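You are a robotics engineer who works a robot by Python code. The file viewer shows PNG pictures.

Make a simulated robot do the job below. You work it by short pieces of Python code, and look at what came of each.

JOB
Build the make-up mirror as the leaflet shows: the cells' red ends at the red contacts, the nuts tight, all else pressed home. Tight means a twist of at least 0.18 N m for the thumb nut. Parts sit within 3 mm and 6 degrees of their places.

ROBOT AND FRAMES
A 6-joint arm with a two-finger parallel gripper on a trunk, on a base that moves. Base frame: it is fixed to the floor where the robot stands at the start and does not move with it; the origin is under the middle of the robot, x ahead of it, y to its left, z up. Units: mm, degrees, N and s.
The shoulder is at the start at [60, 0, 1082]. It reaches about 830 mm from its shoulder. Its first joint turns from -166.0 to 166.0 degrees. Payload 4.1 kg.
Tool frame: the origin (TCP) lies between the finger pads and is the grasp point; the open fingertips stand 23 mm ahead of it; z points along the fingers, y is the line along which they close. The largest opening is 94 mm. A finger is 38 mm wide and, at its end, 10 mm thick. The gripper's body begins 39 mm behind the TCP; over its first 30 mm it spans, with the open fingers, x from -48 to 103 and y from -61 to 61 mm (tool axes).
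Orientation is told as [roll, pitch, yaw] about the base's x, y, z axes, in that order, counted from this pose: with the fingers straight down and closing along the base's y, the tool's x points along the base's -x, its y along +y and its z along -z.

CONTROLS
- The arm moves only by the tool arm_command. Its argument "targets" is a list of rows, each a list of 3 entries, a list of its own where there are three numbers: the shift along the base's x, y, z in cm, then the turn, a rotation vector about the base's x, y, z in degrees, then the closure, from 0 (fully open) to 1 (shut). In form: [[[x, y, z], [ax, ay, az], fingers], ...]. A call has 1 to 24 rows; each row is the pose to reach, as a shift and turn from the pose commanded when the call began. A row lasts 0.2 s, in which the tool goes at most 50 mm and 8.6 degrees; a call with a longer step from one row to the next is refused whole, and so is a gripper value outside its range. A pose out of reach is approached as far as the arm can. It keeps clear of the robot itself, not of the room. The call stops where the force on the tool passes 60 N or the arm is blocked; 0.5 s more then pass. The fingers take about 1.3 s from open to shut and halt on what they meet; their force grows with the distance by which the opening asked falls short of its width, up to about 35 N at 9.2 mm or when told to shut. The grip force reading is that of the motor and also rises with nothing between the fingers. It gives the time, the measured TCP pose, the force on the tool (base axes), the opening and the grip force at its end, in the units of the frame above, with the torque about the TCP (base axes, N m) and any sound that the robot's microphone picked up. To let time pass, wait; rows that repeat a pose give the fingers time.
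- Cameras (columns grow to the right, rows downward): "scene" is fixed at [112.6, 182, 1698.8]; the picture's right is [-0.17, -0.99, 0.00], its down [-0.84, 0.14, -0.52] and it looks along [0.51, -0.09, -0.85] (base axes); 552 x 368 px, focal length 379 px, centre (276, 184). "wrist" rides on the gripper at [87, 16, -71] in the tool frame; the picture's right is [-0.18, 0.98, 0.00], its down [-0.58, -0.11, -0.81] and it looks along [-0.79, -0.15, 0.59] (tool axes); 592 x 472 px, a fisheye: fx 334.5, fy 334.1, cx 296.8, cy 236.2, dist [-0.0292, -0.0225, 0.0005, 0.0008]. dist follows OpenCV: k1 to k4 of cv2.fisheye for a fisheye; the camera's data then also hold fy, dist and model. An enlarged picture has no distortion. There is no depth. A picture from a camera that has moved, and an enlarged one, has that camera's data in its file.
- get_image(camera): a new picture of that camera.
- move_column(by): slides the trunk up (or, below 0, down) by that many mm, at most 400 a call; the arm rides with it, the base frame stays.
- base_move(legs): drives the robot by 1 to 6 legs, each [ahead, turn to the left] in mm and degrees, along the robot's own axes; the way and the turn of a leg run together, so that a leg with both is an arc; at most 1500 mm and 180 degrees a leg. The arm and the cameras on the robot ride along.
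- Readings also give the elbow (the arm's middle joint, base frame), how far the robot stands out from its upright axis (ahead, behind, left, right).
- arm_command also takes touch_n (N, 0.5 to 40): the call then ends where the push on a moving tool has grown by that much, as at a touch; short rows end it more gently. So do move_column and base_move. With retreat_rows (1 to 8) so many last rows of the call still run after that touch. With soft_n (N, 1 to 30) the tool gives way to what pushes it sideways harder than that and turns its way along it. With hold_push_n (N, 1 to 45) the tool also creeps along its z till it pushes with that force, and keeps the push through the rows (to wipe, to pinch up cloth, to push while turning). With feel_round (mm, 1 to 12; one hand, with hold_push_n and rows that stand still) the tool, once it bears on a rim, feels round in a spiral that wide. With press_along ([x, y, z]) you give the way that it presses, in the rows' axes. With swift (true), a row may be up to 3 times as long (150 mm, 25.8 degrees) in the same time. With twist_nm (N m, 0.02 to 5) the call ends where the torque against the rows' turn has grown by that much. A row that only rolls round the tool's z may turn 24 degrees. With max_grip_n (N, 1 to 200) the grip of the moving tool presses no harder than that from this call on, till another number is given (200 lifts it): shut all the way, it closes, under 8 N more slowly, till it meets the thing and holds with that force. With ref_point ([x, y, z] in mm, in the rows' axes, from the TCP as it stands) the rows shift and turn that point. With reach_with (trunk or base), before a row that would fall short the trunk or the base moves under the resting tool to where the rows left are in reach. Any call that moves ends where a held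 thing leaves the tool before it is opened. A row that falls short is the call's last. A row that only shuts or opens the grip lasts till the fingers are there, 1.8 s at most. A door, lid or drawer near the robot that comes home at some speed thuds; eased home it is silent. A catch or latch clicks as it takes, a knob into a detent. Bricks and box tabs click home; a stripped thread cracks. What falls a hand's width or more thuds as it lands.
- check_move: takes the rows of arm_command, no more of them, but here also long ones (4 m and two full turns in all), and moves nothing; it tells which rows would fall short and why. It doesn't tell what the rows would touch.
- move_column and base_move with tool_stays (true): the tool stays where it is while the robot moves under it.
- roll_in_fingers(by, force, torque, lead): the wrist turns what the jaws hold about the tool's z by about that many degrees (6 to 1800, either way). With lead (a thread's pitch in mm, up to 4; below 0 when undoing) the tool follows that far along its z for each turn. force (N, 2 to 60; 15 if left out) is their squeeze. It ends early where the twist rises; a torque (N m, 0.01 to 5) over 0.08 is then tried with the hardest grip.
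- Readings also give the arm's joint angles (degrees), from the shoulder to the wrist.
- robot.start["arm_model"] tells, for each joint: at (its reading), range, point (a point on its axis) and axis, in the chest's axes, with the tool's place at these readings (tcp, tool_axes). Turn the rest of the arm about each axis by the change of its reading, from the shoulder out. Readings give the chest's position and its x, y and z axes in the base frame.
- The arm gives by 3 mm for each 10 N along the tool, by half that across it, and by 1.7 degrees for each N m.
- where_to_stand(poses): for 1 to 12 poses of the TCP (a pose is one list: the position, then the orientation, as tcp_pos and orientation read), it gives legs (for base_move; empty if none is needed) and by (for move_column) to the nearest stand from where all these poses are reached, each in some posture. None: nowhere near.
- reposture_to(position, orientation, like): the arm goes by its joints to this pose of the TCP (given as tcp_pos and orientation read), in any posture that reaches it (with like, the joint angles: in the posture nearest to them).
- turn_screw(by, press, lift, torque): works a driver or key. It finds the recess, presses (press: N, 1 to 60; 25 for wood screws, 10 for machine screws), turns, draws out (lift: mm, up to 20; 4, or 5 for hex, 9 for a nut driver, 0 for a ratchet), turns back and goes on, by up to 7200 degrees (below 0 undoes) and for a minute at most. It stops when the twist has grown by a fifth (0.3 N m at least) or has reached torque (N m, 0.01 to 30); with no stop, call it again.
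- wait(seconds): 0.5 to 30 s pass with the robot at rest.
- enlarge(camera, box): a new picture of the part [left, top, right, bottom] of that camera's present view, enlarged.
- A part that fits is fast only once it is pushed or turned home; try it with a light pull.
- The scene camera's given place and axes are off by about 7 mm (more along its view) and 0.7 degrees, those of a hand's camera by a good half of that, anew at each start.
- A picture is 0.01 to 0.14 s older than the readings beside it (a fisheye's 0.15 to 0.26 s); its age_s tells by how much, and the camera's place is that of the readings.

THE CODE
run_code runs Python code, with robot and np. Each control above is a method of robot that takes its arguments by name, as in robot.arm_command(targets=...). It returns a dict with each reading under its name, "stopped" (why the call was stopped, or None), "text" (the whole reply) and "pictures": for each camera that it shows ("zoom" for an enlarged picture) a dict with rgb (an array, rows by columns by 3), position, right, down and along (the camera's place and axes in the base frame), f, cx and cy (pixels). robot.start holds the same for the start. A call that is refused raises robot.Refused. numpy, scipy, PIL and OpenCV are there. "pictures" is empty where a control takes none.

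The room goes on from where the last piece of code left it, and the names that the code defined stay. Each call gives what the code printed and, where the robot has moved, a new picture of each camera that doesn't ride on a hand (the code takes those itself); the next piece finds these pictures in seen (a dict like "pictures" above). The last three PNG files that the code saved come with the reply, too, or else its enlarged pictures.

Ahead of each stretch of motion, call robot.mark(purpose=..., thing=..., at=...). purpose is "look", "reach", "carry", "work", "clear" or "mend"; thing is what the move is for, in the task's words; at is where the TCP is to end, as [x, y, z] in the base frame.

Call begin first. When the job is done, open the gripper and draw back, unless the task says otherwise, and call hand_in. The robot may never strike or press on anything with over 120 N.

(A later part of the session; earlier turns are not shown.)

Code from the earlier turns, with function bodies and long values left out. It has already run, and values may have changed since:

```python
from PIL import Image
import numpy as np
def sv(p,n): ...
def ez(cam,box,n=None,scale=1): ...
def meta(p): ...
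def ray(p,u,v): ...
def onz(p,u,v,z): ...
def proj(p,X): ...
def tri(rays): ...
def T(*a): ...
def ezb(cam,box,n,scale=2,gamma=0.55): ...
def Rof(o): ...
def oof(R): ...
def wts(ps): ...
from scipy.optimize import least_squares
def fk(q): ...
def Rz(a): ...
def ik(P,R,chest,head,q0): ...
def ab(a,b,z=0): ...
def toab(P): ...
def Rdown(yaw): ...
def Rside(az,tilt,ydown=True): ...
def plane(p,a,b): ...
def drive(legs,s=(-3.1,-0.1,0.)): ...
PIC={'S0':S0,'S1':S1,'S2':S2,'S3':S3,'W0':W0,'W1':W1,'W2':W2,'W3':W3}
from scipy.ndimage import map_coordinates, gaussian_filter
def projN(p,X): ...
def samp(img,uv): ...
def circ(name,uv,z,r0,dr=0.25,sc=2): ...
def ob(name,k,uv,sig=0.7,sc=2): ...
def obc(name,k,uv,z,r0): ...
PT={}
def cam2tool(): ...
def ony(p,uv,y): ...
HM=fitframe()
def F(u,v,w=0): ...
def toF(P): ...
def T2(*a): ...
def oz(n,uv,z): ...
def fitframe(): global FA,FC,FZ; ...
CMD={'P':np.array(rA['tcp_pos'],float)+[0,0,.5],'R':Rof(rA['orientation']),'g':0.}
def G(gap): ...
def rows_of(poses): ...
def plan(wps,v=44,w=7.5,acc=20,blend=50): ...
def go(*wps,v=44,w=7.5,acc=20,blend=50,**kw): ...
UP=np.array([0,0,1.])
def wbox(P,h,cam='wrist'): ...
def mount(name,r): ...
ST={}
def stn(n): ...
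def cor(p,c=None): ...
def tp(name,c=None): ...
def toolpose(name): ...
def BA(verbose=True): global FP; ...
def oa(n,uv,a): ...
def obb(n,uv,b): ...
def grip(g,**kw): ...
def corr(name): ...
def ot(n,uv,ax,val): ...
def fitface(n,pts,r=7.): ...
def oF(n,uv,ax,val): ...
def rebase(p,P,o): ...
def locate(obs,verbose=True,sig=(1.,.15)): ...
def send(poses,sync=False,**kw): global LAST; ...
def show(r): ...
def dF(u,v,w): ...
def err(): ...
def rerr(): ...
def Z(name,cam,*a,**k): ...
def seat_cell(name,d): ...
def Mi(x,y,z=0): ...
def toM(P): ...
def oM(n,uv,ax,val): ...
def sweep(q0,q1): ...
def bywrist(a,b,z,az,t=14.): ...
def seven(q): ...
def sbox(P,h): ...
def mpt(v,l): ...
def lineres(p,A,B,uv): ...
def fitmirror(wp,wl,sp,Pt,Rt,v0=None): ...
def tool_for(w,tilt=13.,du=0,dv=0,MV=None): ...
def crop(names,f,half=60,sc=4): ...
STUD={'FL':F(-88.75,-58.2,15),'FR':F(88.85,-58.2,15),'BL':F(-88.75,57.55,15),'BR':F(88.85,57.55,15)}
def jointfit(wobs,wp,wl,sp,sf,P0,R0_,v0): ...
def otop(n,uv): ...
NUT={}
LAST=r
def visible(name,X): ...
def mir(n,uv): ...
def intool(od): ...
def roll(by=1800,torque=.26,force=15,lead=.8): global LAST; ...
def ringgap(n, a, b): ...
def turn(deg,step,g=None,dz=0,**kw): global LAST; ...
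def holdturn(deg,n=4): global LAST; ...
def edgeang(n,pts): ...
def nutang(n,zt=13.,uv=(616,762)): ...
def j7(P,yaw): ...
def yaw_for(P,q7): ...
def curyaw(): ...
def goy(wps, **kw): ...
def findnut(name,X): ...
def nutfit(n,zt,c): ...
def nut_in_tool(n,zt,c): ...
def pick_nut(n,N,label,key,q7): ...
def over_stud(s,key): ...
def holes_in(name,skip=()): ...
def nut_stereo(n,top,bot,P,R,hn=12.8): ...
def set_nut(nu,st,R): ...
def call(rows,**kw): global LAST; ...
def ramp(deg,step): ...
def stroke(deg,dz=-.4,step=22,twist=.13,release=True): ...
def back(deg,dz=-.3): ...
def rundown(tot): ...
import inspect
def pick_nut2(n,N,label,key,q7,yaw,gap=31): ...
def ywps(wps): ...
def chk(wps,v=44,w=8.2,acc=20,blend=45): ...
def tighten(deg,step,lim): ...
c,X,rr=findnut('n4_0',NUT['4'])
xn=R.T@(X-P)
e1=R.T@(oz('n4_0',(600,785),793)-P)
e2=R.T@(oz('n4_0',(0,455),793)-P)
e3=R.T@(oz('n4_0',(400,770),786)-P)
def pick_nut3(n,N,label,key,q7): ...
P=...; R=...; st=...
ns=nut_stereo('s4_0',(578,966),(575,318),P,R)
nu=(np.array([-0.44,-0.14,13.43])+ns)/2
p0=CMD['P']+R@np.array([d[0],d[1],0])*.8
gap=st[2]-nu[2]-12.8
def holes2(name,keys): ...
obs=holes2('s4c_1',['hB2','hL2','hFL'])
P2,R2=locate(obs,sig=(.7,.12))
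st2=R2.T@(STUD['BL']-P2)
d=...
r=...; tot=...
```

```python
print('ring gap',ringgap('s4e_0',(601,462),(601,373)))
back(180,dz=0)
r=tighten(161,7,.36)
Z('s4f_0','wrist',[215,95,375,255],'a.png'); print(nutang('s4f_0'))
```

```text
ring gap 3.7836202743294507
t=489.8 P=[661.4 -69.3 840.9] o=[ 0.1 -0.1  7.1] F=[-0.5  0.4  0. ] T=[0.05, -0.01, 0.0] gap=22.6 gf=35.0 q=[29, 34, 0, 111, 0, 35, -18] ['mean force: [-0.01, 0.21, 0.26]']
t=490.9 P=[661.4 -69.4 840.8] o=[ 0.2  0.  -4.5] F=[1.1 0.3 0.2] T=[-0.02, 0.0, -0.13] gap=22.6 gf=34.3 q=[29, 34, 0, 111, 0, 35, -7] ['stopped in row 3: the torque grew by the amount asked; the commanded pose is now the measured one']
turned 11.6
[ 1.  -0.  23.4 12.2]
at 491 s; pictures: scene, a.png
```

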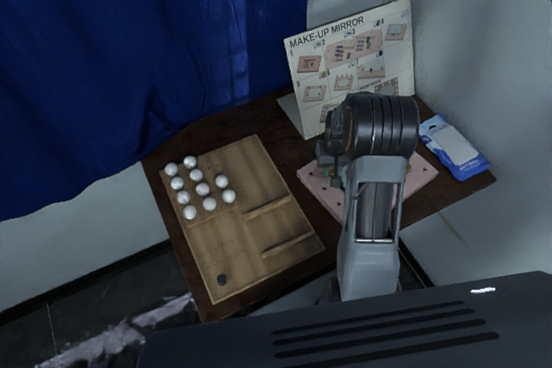

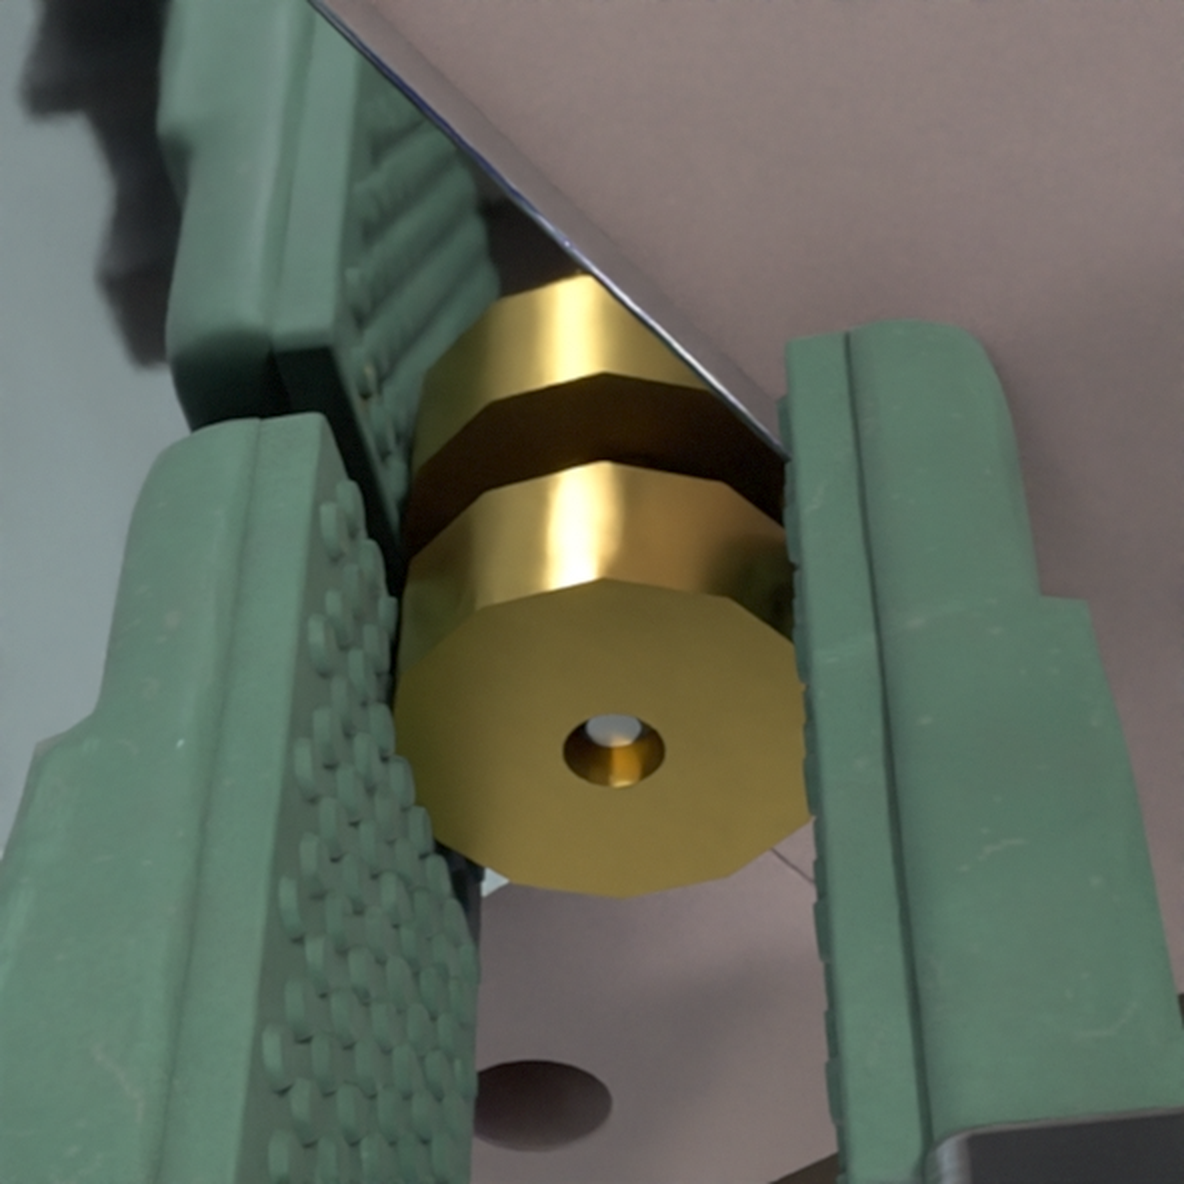

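```python
Z('SB','scene',sbox(ab(746,76,822),42),'a.png')
Z('SL','scene',[300,50,420,130],'b.png')
Z('s4g_1','wrist',[300,60,592,330],'c.png')
print({k:(PIC[k]['cam'],PIC[k]['rgb'].shape) for k in list(PIC)[:0]})
print(list(PIC.keys()))
```

```text
{}
['S0', 'S1', 'S2', 'S3', 'W0', 'W1', 'W2', 'W3', 'A0', 'A1', 'A2', 'A3', 'AFl', 'AFr', 'B0', 'B1', 'B2', 'B3', 'B4', 'C0', 'D0', 'D1', 'D2', 'D3', 'E0', 'F0', 'G0', 'G1', 'G2', 'H0', 'I0', 'J0', 'K0', 'L0', 'M0', 'M1', 'N0', 'O0', 'O1', 'O2', 'O3', 'P0', 'Q0', 'Sx_0', 'Sy_0', 'Sy_FL', 'Sy_FR', 'Sy_BL', 'Sy_BR', 'R0', 'R1', 'T0', 'U0', 'V0', 'V1', 'Sv_0', 'X0', 'X1', 'Sw_0', 'Sw_BL', 'Sw_BR', 'Sw_FL', 'Sw_FR', 'Sw_f', 'Su_0', 'Su_BL', 'Su_BR', 'Y1', 'St_0', 'St_BL', 'St_BR', 'Z1', 'Ss_0', 'a_1', 'a_2', 'Sr_0', 'b_1', 'Sn_3', 'Sn_4', 'Sn_2', 'Sn_1', 'c_0', 'Sq_0', 'd_0', 'e_0', 'e_1', 'f_0', 'g_0', 'h_0', 'i_0', 'j_0', 'Sp_0', 'k_0', 'l_0', 'm_0', 'n_0', 'o_0', 'So_0', 'p_0', 'p_1', 'q_0', 'q_1', 'q_2', 'r_0', 's_0', 't_0', 'u_0', 'n2z_0', 'sc_0', 'n2y_0', 'n2x_0', 'n2w_0', 'n3_0', 'n3_1', 'n3_2', 'n3_3', 'n3_4', 's3_0', 's3_1', 'k1_0', 'k1_1', 's3b_0', 's3b_1', 's3c_0', 's3c_1', 's3d_0', 's3e_0', 's3f_0', 'n4_0', 'n4_1', 's4_0', 's4_1', 's4c_0', 's4c_1', 's4d_0', 's4e_0', 's4f_0', 'SB', 'SL', 's4g_1']
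at 491 s; pictures: a.png, b.png, c.png
```

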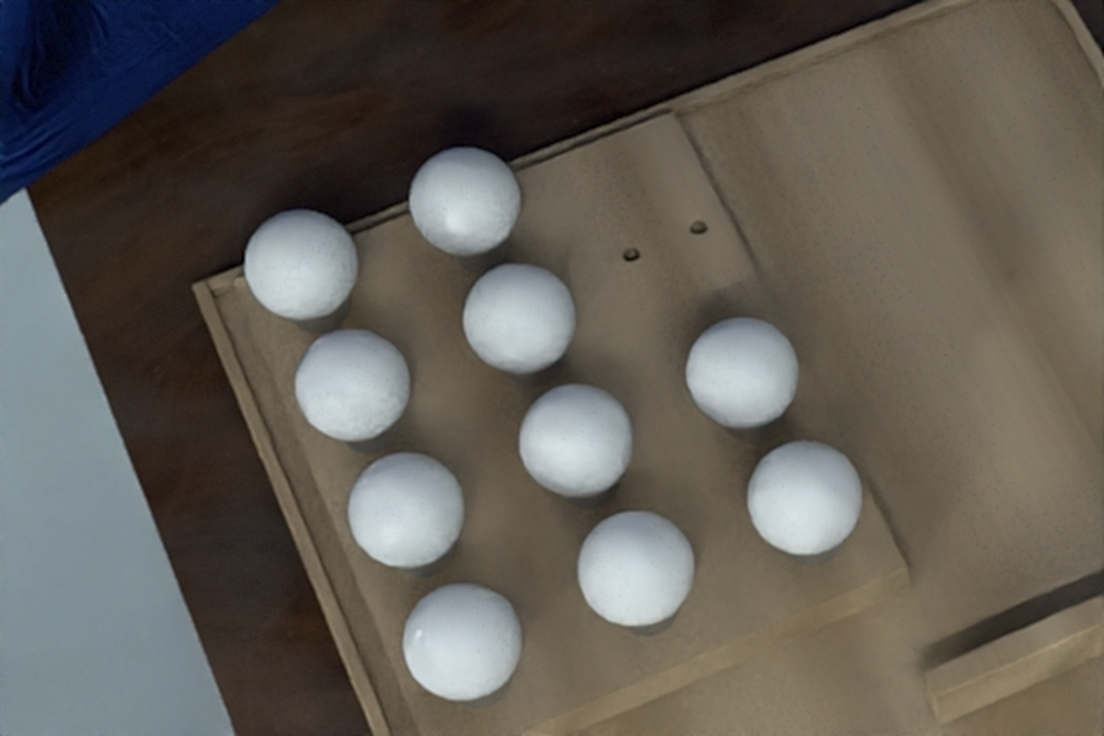

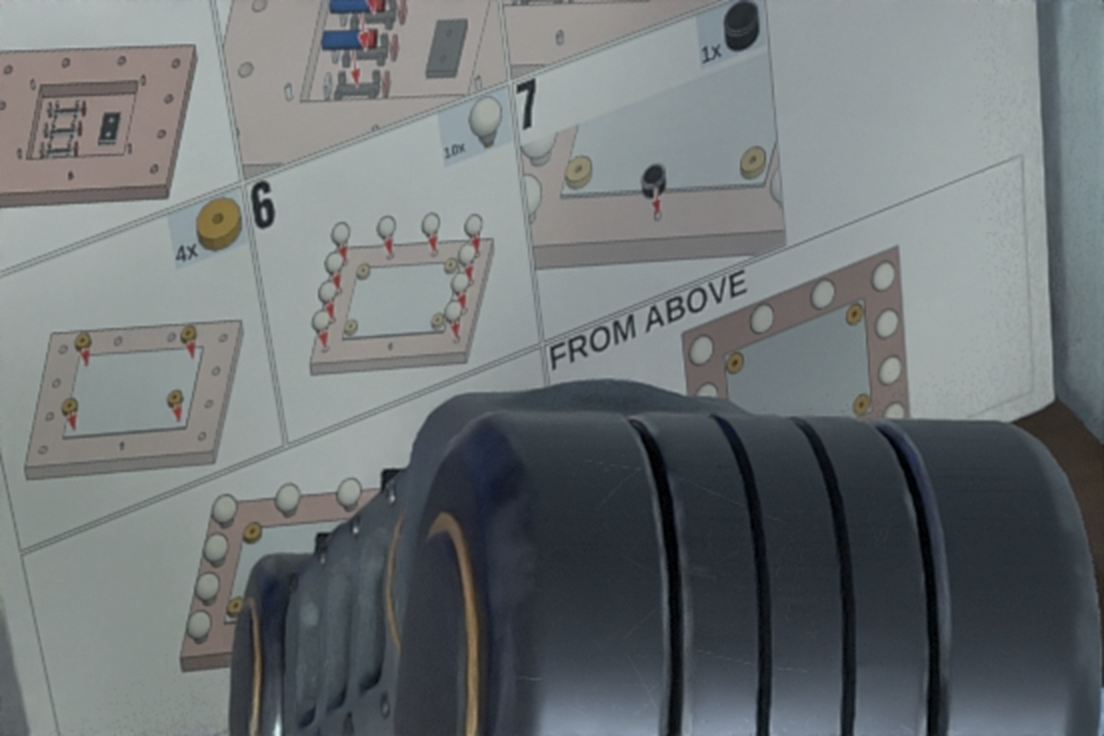

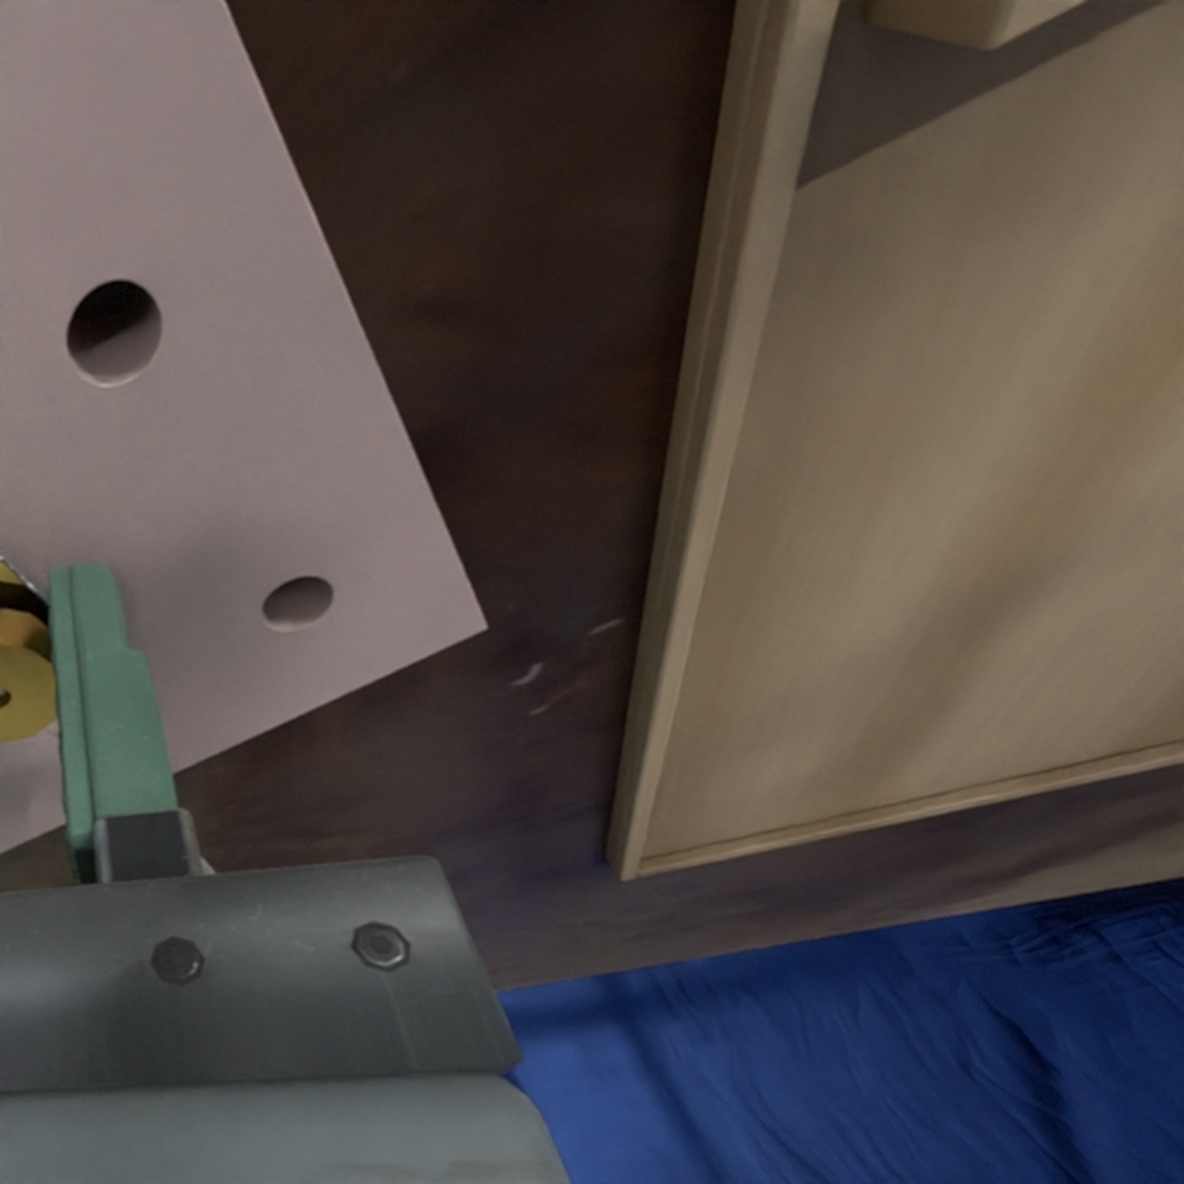

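```python
def cone_pts(p,d,al,an):
    e1=np.cross(d,[0,0,1.]); e1/=np.linalg.norm(e1); e2=np.cross(d,e1)   # e2 points down
    al=np.asarray(al)[...,None]
    return p['position']+200*(np.cos(al)*d+np.sin(al)*(np.cos(an)*e1+np.sin(an)*e2))
def sphfit(p,C,r,angs=None,win=.12,it=2,draw=None):
    # outline of a ball: gives the ray to its middle and its half angle
    g=[gaussian_filter(p['rgb'][...,i].astype(float),.8) for i in range(3)]; H,W=g[0].shape
    d=np.array(C)-p['position']; L=np.linalg.norm(d); d/=L; al=np.arcsin(r/L)
    angs=np.arange(0,360,4.) if angs is None else np.asarray(angs,float)
    for k in range(it):
        V=[]; ks=np.linspace(1-win,1+win,81)
        for a in np.radians(angs):
            Q=cone_pts(p,d,al*ks,a); uv=projN(p,Q)
            if uv.min()<1 or uv[:,0].max()>W-2 or uv[:,1].max()>H-2: continue
            gr=np.sqrt(sum(np.gradient(samp(x,uv))**2 for x in g)); i=gr.argmax()
            if i<2 or i>78: continue
            w=np.clip(gr-.6*gr[i],0,None); w[np.abs(np.arange(81)-i)>14]=0
            q=cone_pts(p,d,al*(ks@w/w.sum()),a)-p['position']; V.append(q/np.linalg.norm(q))
        V=np.array(V); e1=np.cross(d,[0,0,1.]); e1/=np.linalg.norm(e1); e2=np.cross(d,e1)
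        def f(v):
            dd=d+v[0]*e1+v[1]*e2; dd/=np.linalg.norm(dd); return (np.arccos(np.clip(V@dd,-1,1))-v[2])*L
        s=least_squares(f,[0,0,al],loss='cauchy',f_scale=.12,x_scale=1e-3); d=d+s.x[0]*e1+s.x[1]*e2; d/=np.linalg.norm(d); al=s.x[2]; win=max(win*.5,.04)
    inl=np.abs(s.fun)<.3
    if draw is not None: draw.append((projN(p,p['position']+200*V),inl))
    return d,al,int(inl.sum()),float(np.sqrt(np.mean(s.fun[inl]**2)))
px={'A1':(462,642),'A2':(406,510),'A3':(352,385),'A4':(301,264),'B1':(636,568),'B2':(576,440),'B3':(519,318),'B4':(465,201),'C1':(804,498),'C2':(742,372)}
pS=cor(PIC['SB']); BS={}
for k,uv in px.items():
    C=oz('SB',uv,822); d,al,n,e=sphfit(pS,C,17.5,win=.2,it=3); X=pS['position']+d*(822-pS['position'][2])/d[2]; BS[k]=(d,al)
    print(k,toab(X).round(1),'R',round(np.sin(al)*np.linalg.norm(X-pS['position']),2),n,round(e,2))
# which wrist pictures show bulbs?
for n,p in PIC.items():
    if p['cam']!='wrist': continue
    q=cor(p); vis=[]
    for k,(d,al) in BS.items():
        X=pS['position']+d*(822-pS['position'][2])/d[2]
        if (X-q['position'])@q['along']>10:
            uv=projN(q,X)
            if 0<uv[0]<592 and 0<uv[1]<q['rgb'].shape[0] and visible(n,X): vis.append((k,int(np.linalg.norm(X-q['position']))))
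    if vis: print(n,vis)
```

```text
A1 [667.6 134.  822. ] R 17.15 78 0.12
A2 [717.7 133.4 822. ] R 17.19 67 0.15
A3 [768. 133. 822.] R 17.19 70 0.15
A4 [818.  132.5 822. ] R 17.29 81 0.15
B1 [667.4  78.7 822. ] R 17.22 87 0.14
B2 [717.5  78.3 822. ] R 17.13 70 0.15
B3 [767.6  77.9 822. ] R 17.18 67 0.13
B4 [817.7  77.5 822. ] R 17.17 73 0.14
C1 [666.9  23.6 822. ] R 17.26 85 0.12
C2 [717.1  23.  822. ] R 17.11 76 0.14
W1 [('A1', 682), ('A2', 716), ('A3', 752), ('A4', 789), ('B1', 652), ('B2', 687), ('B3', 724), ('B4', 763), ('C1', 625), ('C2', 662)]
A2 [('A1', 513), ('A2', 534), ('A3', 560), ('A4', 588), ('B1', 473), ('B2', 497), ('B3', 524), ('B4', 555), ('C1', 437), ('C2', 463)]
M1 [('A3', 116), ('B1', 180), ('B2', 145), ('B3', 120), ('B4', 114), ('C1', 199), ('C2', 167)]
p_1 [('A1', 647), ('B1', 594), ('C1', 541)]
q_1 [('A1', 642), ('B1', 588), ('C1', 535)]
n3_3 [('C1', 250)]
k1_1 [('C1', 253)]
s3b_1 [('A4', 722), ('B3', 650), ('B4', 677)]
s3c_1 [('A4', 718), ('B4', 672)]
s4_1 [('A3', 503), ('A4', 515), ('B3', 451), ('B4', 465)]
s4c_1 [('A3', 499), ('A4', 512), ('B3', 447), ('B4', 461)]
at 491 s; pictures: none, as the robot has not moved
```

```python
def save(n,f,gamma=.75,sc=2):
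    im=Image.fromarray((255*(PIC[n]['rgb']/255.)**gamma).astype(np.uint8)); im.resize((im.width*sc,im.height*sc),Image.LANCZOS).save(f)
save('M1','a.png'); save('A2','b.png')
def onS(k,z): d=BS[k][0]; return pS['position']+d*(z-pS['position'][2])/d[2]
for n,ks in [('M1',['A3','B1','B2','B3','B4','C1','C2']),('n3_3',['C1']),('k1_1',['C1']),('A2',['C1','C2','B1']),('s4_1',['B4'])]:
    q=cor(PIC[n])
    for k in ks:
        try:
            d,al,m,e=sphfit(q,onS(k,822),17.2,win=.3,it=4)
            X,err=tri([(pS['position'],BS[k][0]),(q['position'],d)])
            print(n,k,toab(X).round(1),np.round(err,1),'R',round(np.sin(al)*np.linalg.norm(X-q['position']),2),m,round(e,2))
        except Exception as ex: print(n,k,ex)
```

```text
M1 A3 [765.4 133.3 826. ] [0.3 0.3] R 17.32 46 0.07
M1 B1 [665.2  79.3 825.6] [0.3 0.3] R 17.37 38 0.1
M1 B2 [715.1  78.9 825.8] [0.3 0.3] R 17.33 77 0.12
M1 B3 [764.9  78.5 825.8] [0.3 0.3] R 17.32 82 0.09
M1 B4 [814.8  78.  825.7] [0.3 0.3] R 17.33 80 0.09
M1 C1 [665.9  24.2 823.2] [0.5 0.5] R 19.14 22 0.13
M1 C2 [714.6  23.7 825.8] [0.3 0.3] R 17.36 73 0.13
n3_3 C1 [665.   24.1 825.4] [0.1 0.1] R 17.23 38 0.06
k1_1 C1 [664.3  24.5 827. ] [0.4 0.4] R 17.17 39 0.17
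A2 C1 [664.4  24.2 826.5] [0.1 0.1] R 17.12 46 0.17
A2 C2 [714.5  23.5 826.8] [0.3 0.3] R 17.12 44 0.15
A2 B1 [664.7  79.1 826.7] [0. 0.] R 16.84 50 0.13
s4_1 B4 [815.3  77.7 825.7] [0.3 0.3] R 17.4 58 0.15
at 491 s; pictures: a.png, b.png
```

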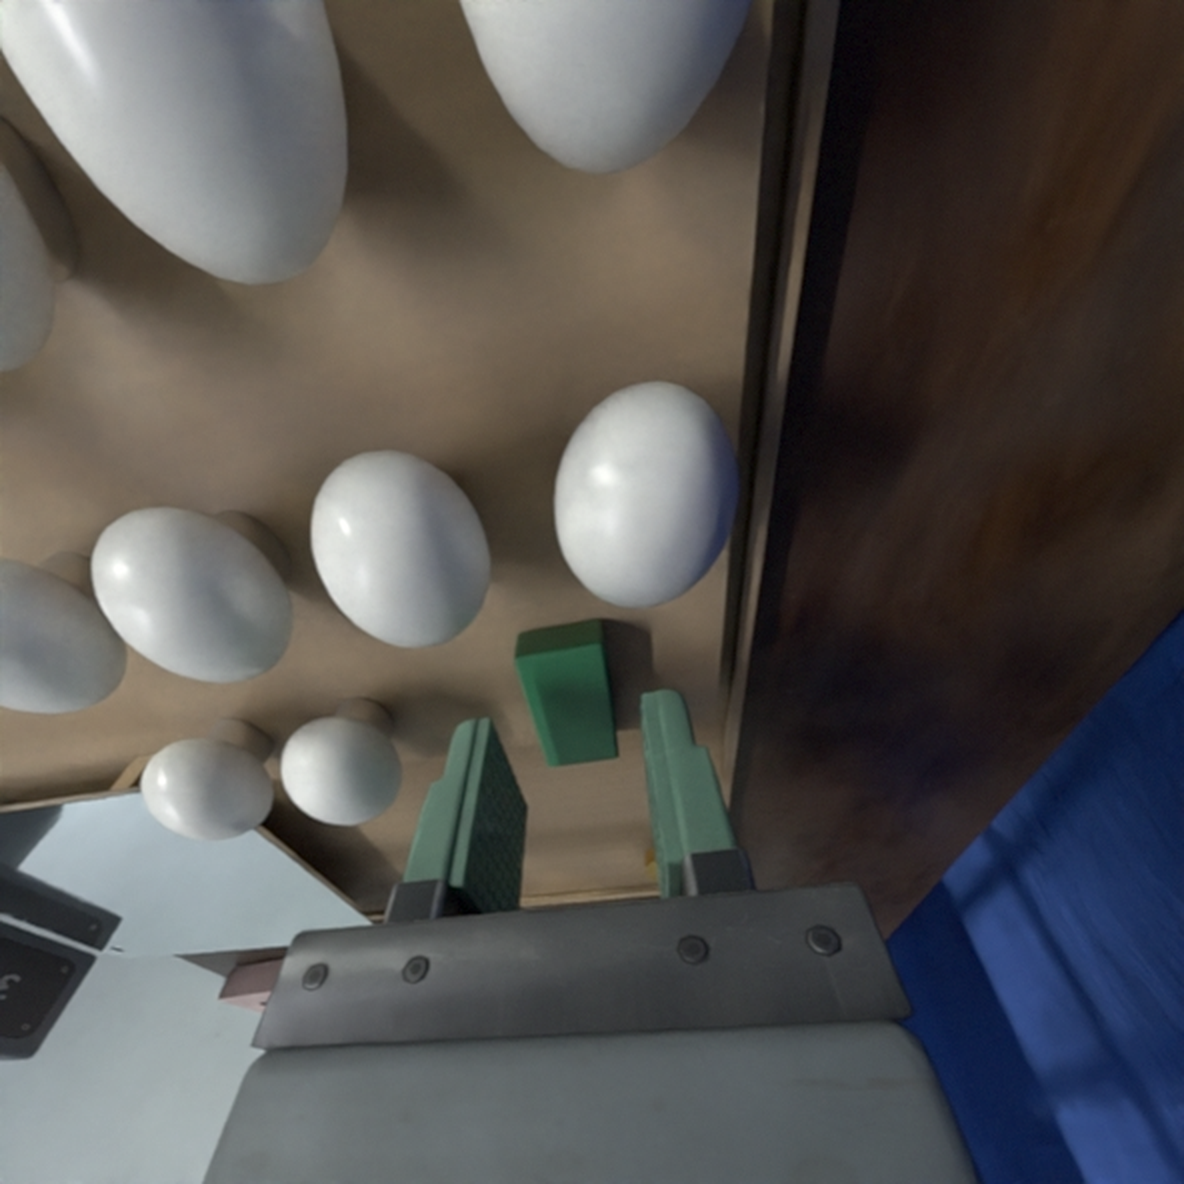

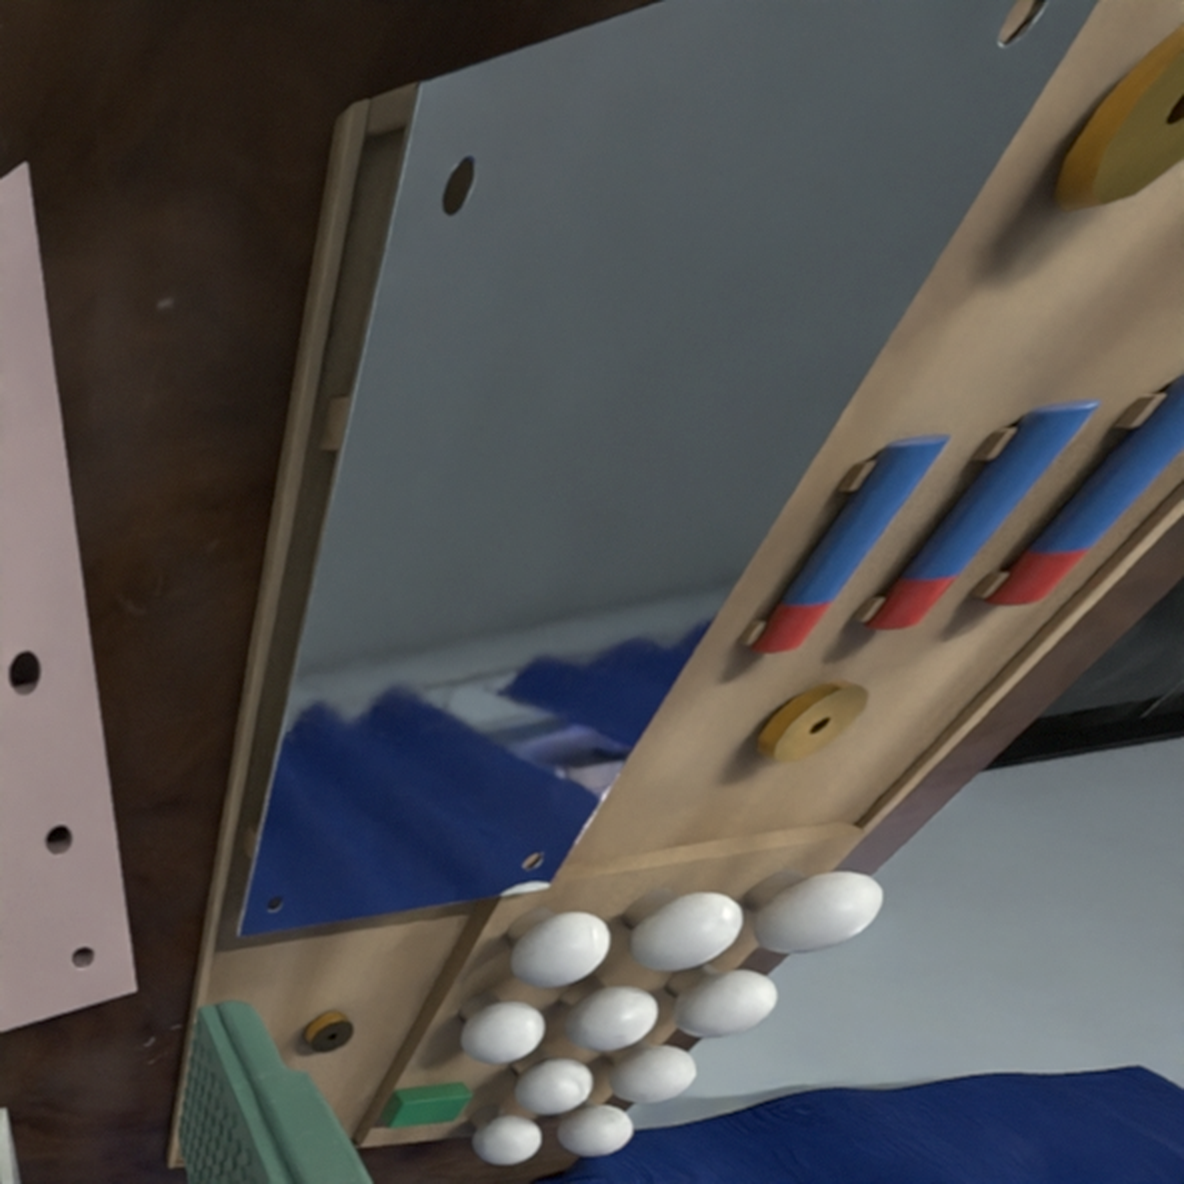

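```python
RB=17.3; ZB=825.7; HB=8.
BULB={k:onS(k,ZB) for k in BS}
robot.mark(purpose="clear",thing="thumb nut 4",at=(CMD['P']+45*UP).tolist())
grip(G(42))
def hover_bulb(k,via=()):
    B=BULB[k]; robot.mark(purpose="reach",thing="bulb",at=(B+HB*UP).tolist())
    W=list(via)+[(B+75*UP,16.9,G(42)),(B+31*UP,None,None)]
    if 'every row' not in chk(W,blend=40): raise RuntimeError('reach')
    return goy(W,w=8.2,blend=40)
p=CMD['P'].copy()
hover_bulb('C2',[(p+55*UP,None,None)])
Z('b1_0','wrist',[205,85,395,275],'a.png'); Z('b1_1','wrist',[60,0,540,280],'b.png')
def ball_in_tool(n,x0,win=.15):
    t=tp(n); dr=[]; d,al,m,e=sphfit(t,x0,RB,win=win,it=3,draw=dr); return t['position']+d*RB/np.sin(al),t['position']+d*(x0[2]-t['position'][2])/d[2],m,round(e,2)
P,R=toolpose('b1_0'); x0=R.T@(BULB['C2']-P); print(x0,ball_in_tool('b1_0',x0))
```

```text
t=491.6 P=[661.4 -69.3 840.7] o=[ 0.1 -0.1 -3.9] F=[0.7 0.1 1.2] T=[0.0, 0.0, 0.02] gap=42.0 gf=0.1 q=[29, 34, 0, 111, 0, 35, -7] ['mean force: [0.0, -0.1, 0.23]']
11 every row is in reach
t=494.2 P=[676.3 236.8 856.9] o=[ 0.   0.  17.3] F=[ 0.2 -0.1 -0.4] T=[0.0, 0.01, -0.01] gap=42.0 gf=0.0 q=[-10, 40, 0, 96, 0, 44, 10] 
[ 1.1 -0.7 31. ] (array([ 2.1, -0.9, 34.3]), array([ 4.8, -0.4, 31. ]), 89, 0.07)
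at 494 s; pictures: scene, a.png, b.png
```

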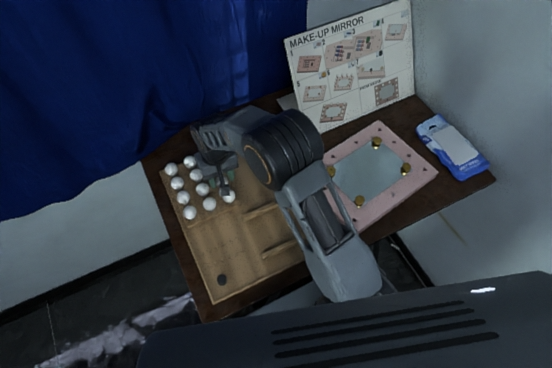

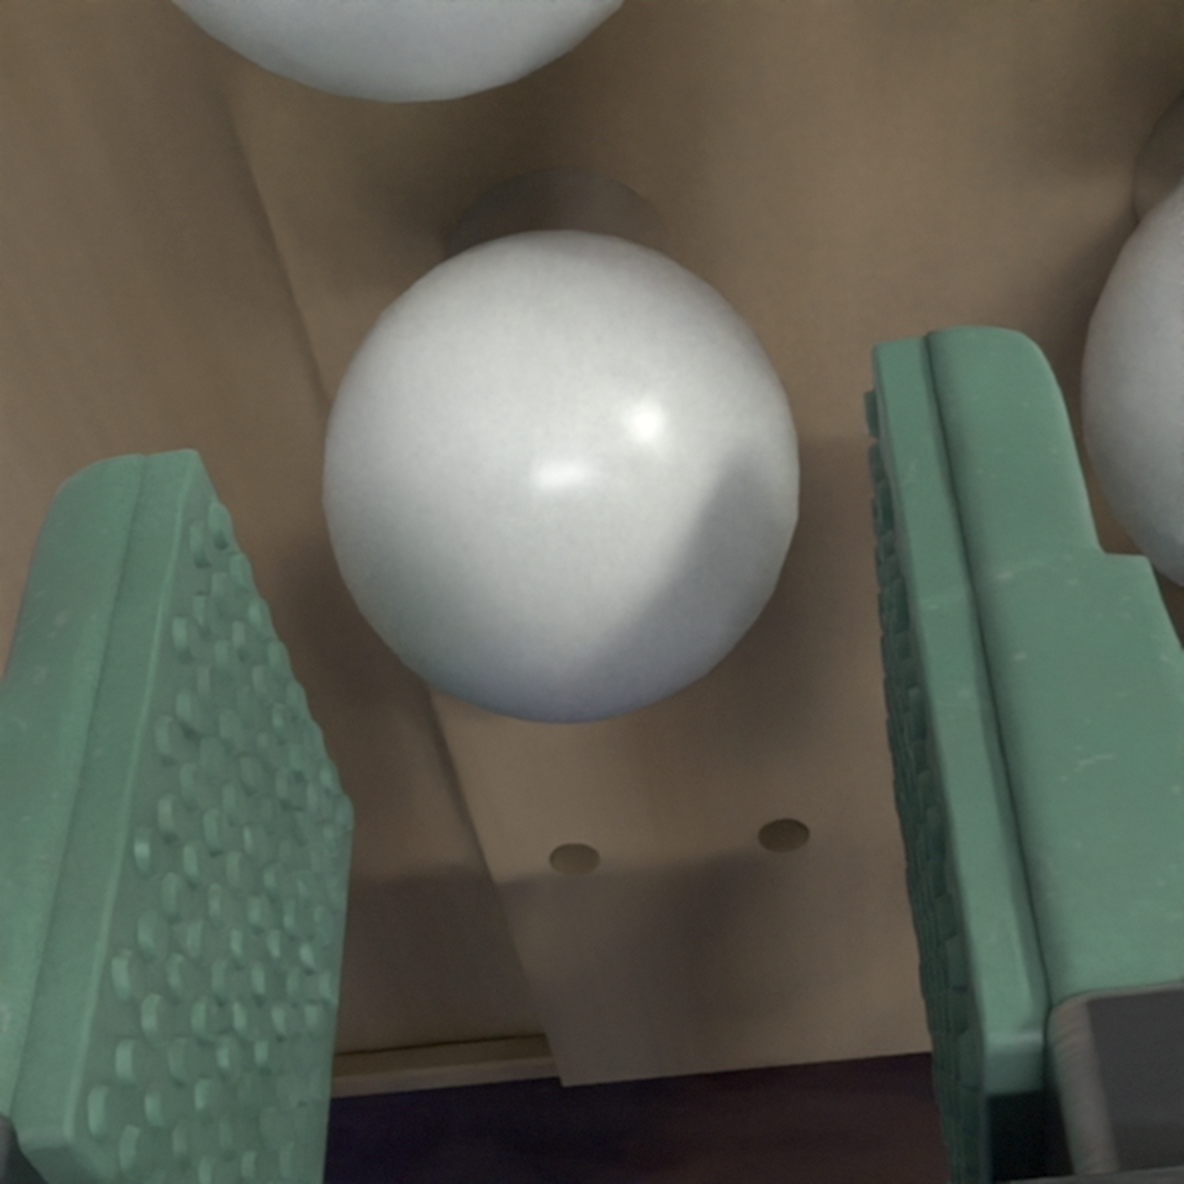

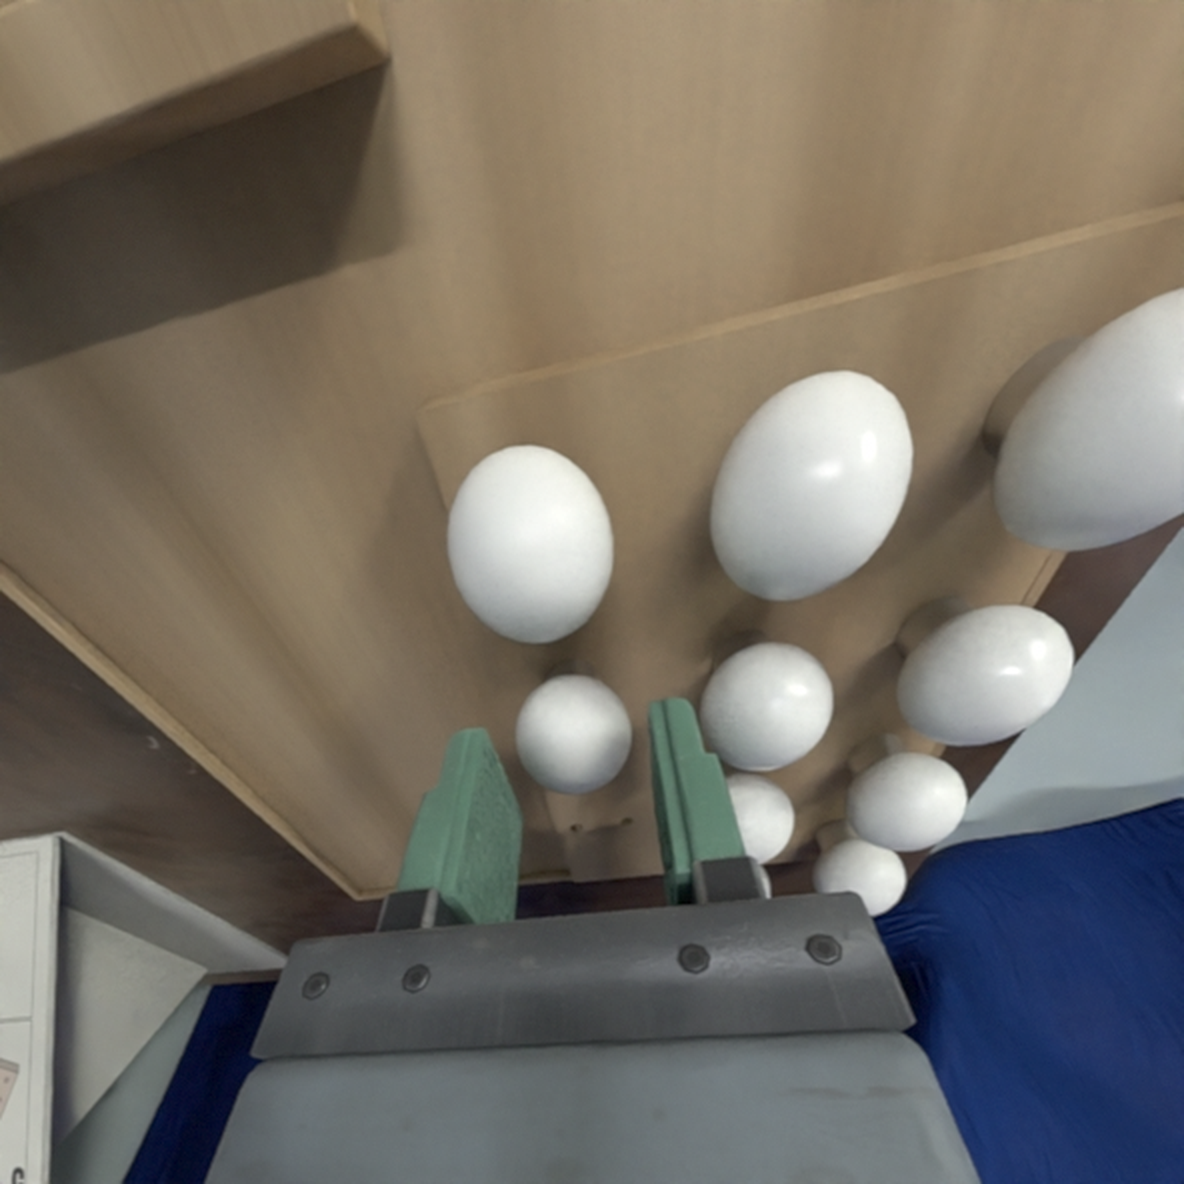

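```python
q=cor(PIC['b1_1']); fits={}
for k in ['C1','C2','B1','B2','A2','A3']:
    d,al,m,e=sphfit(q,BULB[k]-3*UP,17.3,win=.25,it=4); fits[k]=(d,al)
    X=q['position']+d*17.3/np.sin(al); X2,err=tri([(pS['position'],BS[k][0]),(q['position'],d)])
    print(k,'by size',toab(X).round(1),m,round(e,2),' with scene',toab(X2).round(1),np.round(err,1),'R',round(np.sin(al)*np.linalg.norm(X2-q['position']),2))
q1=cor(PIC['M1'])
for k in ['B2','B3','B4','C2','A3']:
    d,al,m,e=sphfit(q1,BULB[k],17.3,win=.2,it=4); X=q1['position']+d*17.3/np.sin(al); print('M1',k,toab(X).round(1))
    if k in fits: X2,err=tri([(q1['position'],d),(q['position'],fits[k][0])]); print('    with b1',toab(X2).round(1),np.round(err,1))
print(toab(q1['position']),toab(q['position']),ST.get('M'),ST.get('b1'))
for uv in [(574,858),(784,835)]: print(toab(oz('b1_0',uv,799.5)))
print([toab(oz('SB',uv,799.5)) for uv in [(698,228),(630,255)]])
print([toab(T2('b1_0',a,'SB',b)[0]) for a,b in [((574,858),(698,228)),((784,835),(630,255))]], toab(T2('b1_0',(574,858),'n4_1',(1063,567))[0]))
```

```text
C1 by size [664.   23.7 822. ] 90 0.1  with scene [659.4  25.5 835.2] [0.1 0.1] R 15.2
C2 by size [714.9  23.2 821.4] 67 0.15  with scene [726.1  21.1 807.7] [0. 0.] R 19.47
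B1 by size [664.4  78.6 822.5] 84 0.09  with scene [664.8  78.5 824.5] [1.1 1.1] R 17.06
B2 by size [715.1  78.6 821.6] 64 0.15  with scene [717.1  78.7 820.8] [1.1 1.1] R 17.52
A2 by size [714.6 133.  822.7] 74 0.14  with scene [716.2 133.6 822.3] [1.1 1.1] R 17.45
A3 by size [765.5 133.5 821.9] 51 0.14  with scene [767.1 133.6 821.7] [1. 1.] R 17.4
M1 B2 [715.2  79.2 825.9]
    with b1 [713.3  78.1 823.7] [0.3 0.3]
M1 B3 [764.9  78.8 825.9]
M1 B4 [814.7  78.3 825.8]
M1 C2 [714.8  24.3 826.1]
    with b1 [713.   23.2 824.1] [0.5 0.5]
M1 A3 [765.5 133.6 826.2]
    with b1 [764.4 133.6 822.8] [0.7 0.7]
[807.9 113.3 930. ] [625.6  39.9 930.5] None None
[784.2  11.3 799.5]
[784.6  34.7 799.5]
[array([789.5,  11.3, 799.5]), array([789.7,  35.3, 799.5])]
[array([796.4,   9.5, 789.5]), array([796.2,  34.2, 789.9])] [789.7  11.1 796.8]
at 494 s; pictures: none, as the robot has not moved
```

```python
print({k:v for k,v in PIC['b1_0'].items() if k!='rgb'})
Z('b1r_0','wrist',[205,85,395,275]); print({k:v for k,v in PIC['b1r_0'].items() if k!='rgb'})
print(ball_in_tool('b1r_0',x0)); print(CMD['P'],LAST['tcp_pos'],toolpose('b1_0')[0],toolpose('b1r_0')[0])
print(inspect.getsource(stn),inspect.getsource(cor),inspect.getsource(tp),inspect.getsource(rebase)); print(ST.keys())
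```

```text
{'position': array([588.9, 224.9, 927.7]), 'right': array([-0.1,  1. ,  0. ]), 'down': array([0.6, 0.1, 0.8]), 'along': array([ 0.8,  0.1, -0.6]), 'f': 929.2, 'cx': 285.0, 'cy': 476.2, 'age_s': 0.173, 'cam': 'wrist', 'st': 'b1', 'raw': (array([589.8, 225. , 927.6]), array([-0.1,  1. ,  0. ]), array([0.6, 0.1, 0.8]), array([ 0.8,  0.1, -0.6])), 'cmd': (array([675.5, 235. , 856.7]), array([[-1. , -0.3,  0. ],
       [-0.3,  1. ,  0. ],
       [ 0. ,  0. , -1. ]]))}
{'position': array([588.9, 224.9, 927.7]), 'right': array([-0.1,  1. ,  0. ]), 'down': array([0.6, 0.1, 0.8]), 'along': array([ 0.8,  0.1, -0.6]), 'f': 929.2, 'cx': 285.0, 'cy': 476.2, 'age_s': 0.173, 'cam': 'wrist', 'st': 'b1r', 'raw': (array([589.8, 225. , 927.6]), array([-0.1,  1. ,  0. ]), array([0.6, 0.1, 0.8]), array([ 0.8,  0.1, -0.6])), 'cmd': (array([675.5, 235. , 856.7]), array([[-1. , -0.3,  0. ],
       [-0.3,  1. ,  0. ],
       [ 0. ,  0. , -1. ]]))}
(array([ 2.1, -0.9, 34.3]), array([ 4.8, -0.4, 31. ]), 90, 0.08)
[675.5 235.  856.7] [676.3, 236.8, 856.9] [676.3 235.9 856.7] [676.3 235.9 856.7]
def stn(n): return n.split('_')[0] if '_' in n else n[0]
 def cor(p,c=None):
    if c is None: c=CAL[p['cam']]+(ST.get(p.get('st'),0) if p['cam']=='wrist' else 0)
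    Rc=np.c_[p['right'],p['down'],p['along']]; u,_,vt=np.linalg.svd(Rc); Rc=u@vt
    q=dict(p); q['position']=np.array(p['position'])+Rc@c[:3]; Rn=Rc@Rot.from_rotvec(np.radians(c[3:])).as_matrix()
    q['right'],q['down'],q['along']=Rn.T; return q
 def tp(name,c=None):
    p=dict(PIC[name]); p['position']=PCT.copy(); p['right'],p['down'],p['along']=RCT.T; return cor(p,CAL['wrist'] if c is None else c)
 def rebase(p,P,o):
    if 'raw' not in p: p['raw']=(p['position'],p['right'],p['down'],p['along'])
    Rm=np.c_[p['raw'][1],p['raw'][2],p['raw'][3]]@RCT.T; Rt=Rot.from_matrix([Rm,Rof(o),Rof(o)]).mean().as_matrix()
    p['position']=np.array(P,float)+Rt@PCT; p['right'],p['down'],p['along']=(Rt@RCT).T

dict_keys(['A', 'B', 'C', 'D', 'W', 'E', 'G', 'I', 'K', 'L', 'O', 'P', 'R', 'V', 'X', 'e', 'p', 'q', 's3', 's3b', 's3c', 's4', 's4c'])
at 494 s; pictures: 415_zoom.png
```

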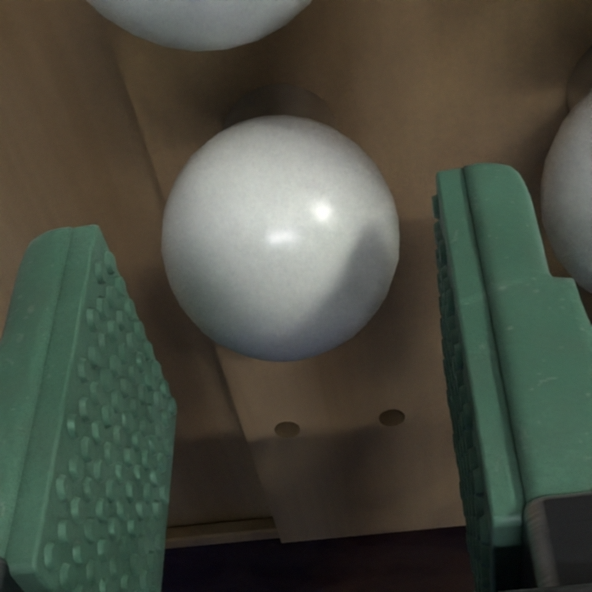

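```python
def flow(wps,v=44,w=8.2,acc=20,blend=45,tail=(2.,.3),**kw):
    # a planned path whose end is eased out, so that the hand camera's picture is taken at rest
    ps=plan(ywps(wps),v,w,acc,blend); Pe,Re,ge=ps[-1]
    while len(ps)>1 and np.linalg.norm(ps[-1][0]-Pe)<tail[0]*1.6: ps.pop()
    d=ps[-1][0]-Pe; d/=np.linalg.norm(d)
    ps+=[(Pe+d*t,Re,ge) for t in tail[:-1]]+[(Pe+d*tail[-1],Re,ge),(Pe,Re,ge)][(1 if tail[-1]==0 else 0):]
    t=robot.check_move(targets=rows_of(ps[:24]))['text']
    if 'every row' not in t: raise RuntimeError(t)
    if len(ps)>24: print('long path',len(ps))
    while ps:
        r=send(ps[:24],**kw); ps=ps[24:]
        if r['stopped'] or 'out of reach' in r['text']: raise RuntimeError('stopped')
    return r
YP=26.8; HT=26.2
def take_bulb(x):
    R=CMD['R']; p0=CMD['P']+R@(np.array(x)-[0,0,HB])
    r=go((p0+14*UP,None),(p0,None),v=9,acc=8,blend=5)
    if abs(r['ft_force'][2])>4: raise RuntimeError('touch')
    r=grip(1.0)
    if not 31<r['finger_gap']<36: raise RuntimeError('gap')
    return p0
def carry_bulb(p0,key,h=22):
    Hh=PT[key]; robot.mark(purpose="carry",thing="bulb",at=(Hh+(HT+HB)*UP).tolist())
    top=np.r_[Hh[:2],925.]
    return flow([(np.r_[p0[:2],925.],None,None),(top,YP,None),(Hh+(HT+HB+h)*UP,None,None)],blend=35,tail=(2.,0))
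print({k:toab(PT[k]).round(0).tolist() for k in HM})
p0=take_bulb([1.7,-0.8,31.])
Z('b1g_0','wrist',[205,85,395,275],'c.png')
carry_bulb(p0,'hBR',h=26)
Z('h1_0','wrist',[205,50,395,240],'a.png'); Z('h1_1','wrist',[60,0,540,280],'b.png')
```

```text
{'hFL': [458.0, -241.0, 810.0], 'hL2': [517.0, -232.0, 810.0], 'hL3': [576.0, -222.0, 810.0], 'hBL': [635.0, -212.0, 810.0], 'hB2': [657.0, -299.0, 810.0], 'hB3': [672.0, -387.0, 810.0], 'hBR': [679.0, -478.0, 810.0], 'hR3': [620.0, -488.0, 810.0], 'hR2': [561.0, -497.0, 810.0], 'hFR': [502.0, -507.0, 810.0]}
t=495.3 P=[674.6 235.8 834.3] o=[ 0.1 -0.2 17.3] F=[-0.5  0.2 -0.2] T=[0.0, 0.0, -0.02] gap=42.0 gf=0.1 q=[-10, 42, 0, 97, 0, 41, 10] 
t=496.0 P=[674.7 235.9 834.2] o=[ 0.1 -0.2 17.3] F=[-0.5 -0.5  1.6] T=[0.03, 0.0, 0.01] gap=32.9 gf=35.2 q=[-10, 42, 0, 97, 0, 41, 10] ['mean force: [0.06, 0.02, 0.15]']
t=500.1 P=[ 791.9 -251.   871.5] o=[ 0.  -0.2 27.2] F=[0.2 0.3 0. ] T=[0.01, 0.01, 0.01] gap=32.7 gf=34.9 q=[44, 60, 0, 55, 0, 65, -53]
at 500 s; pictures: scene, c.png, a.png, b.png
```

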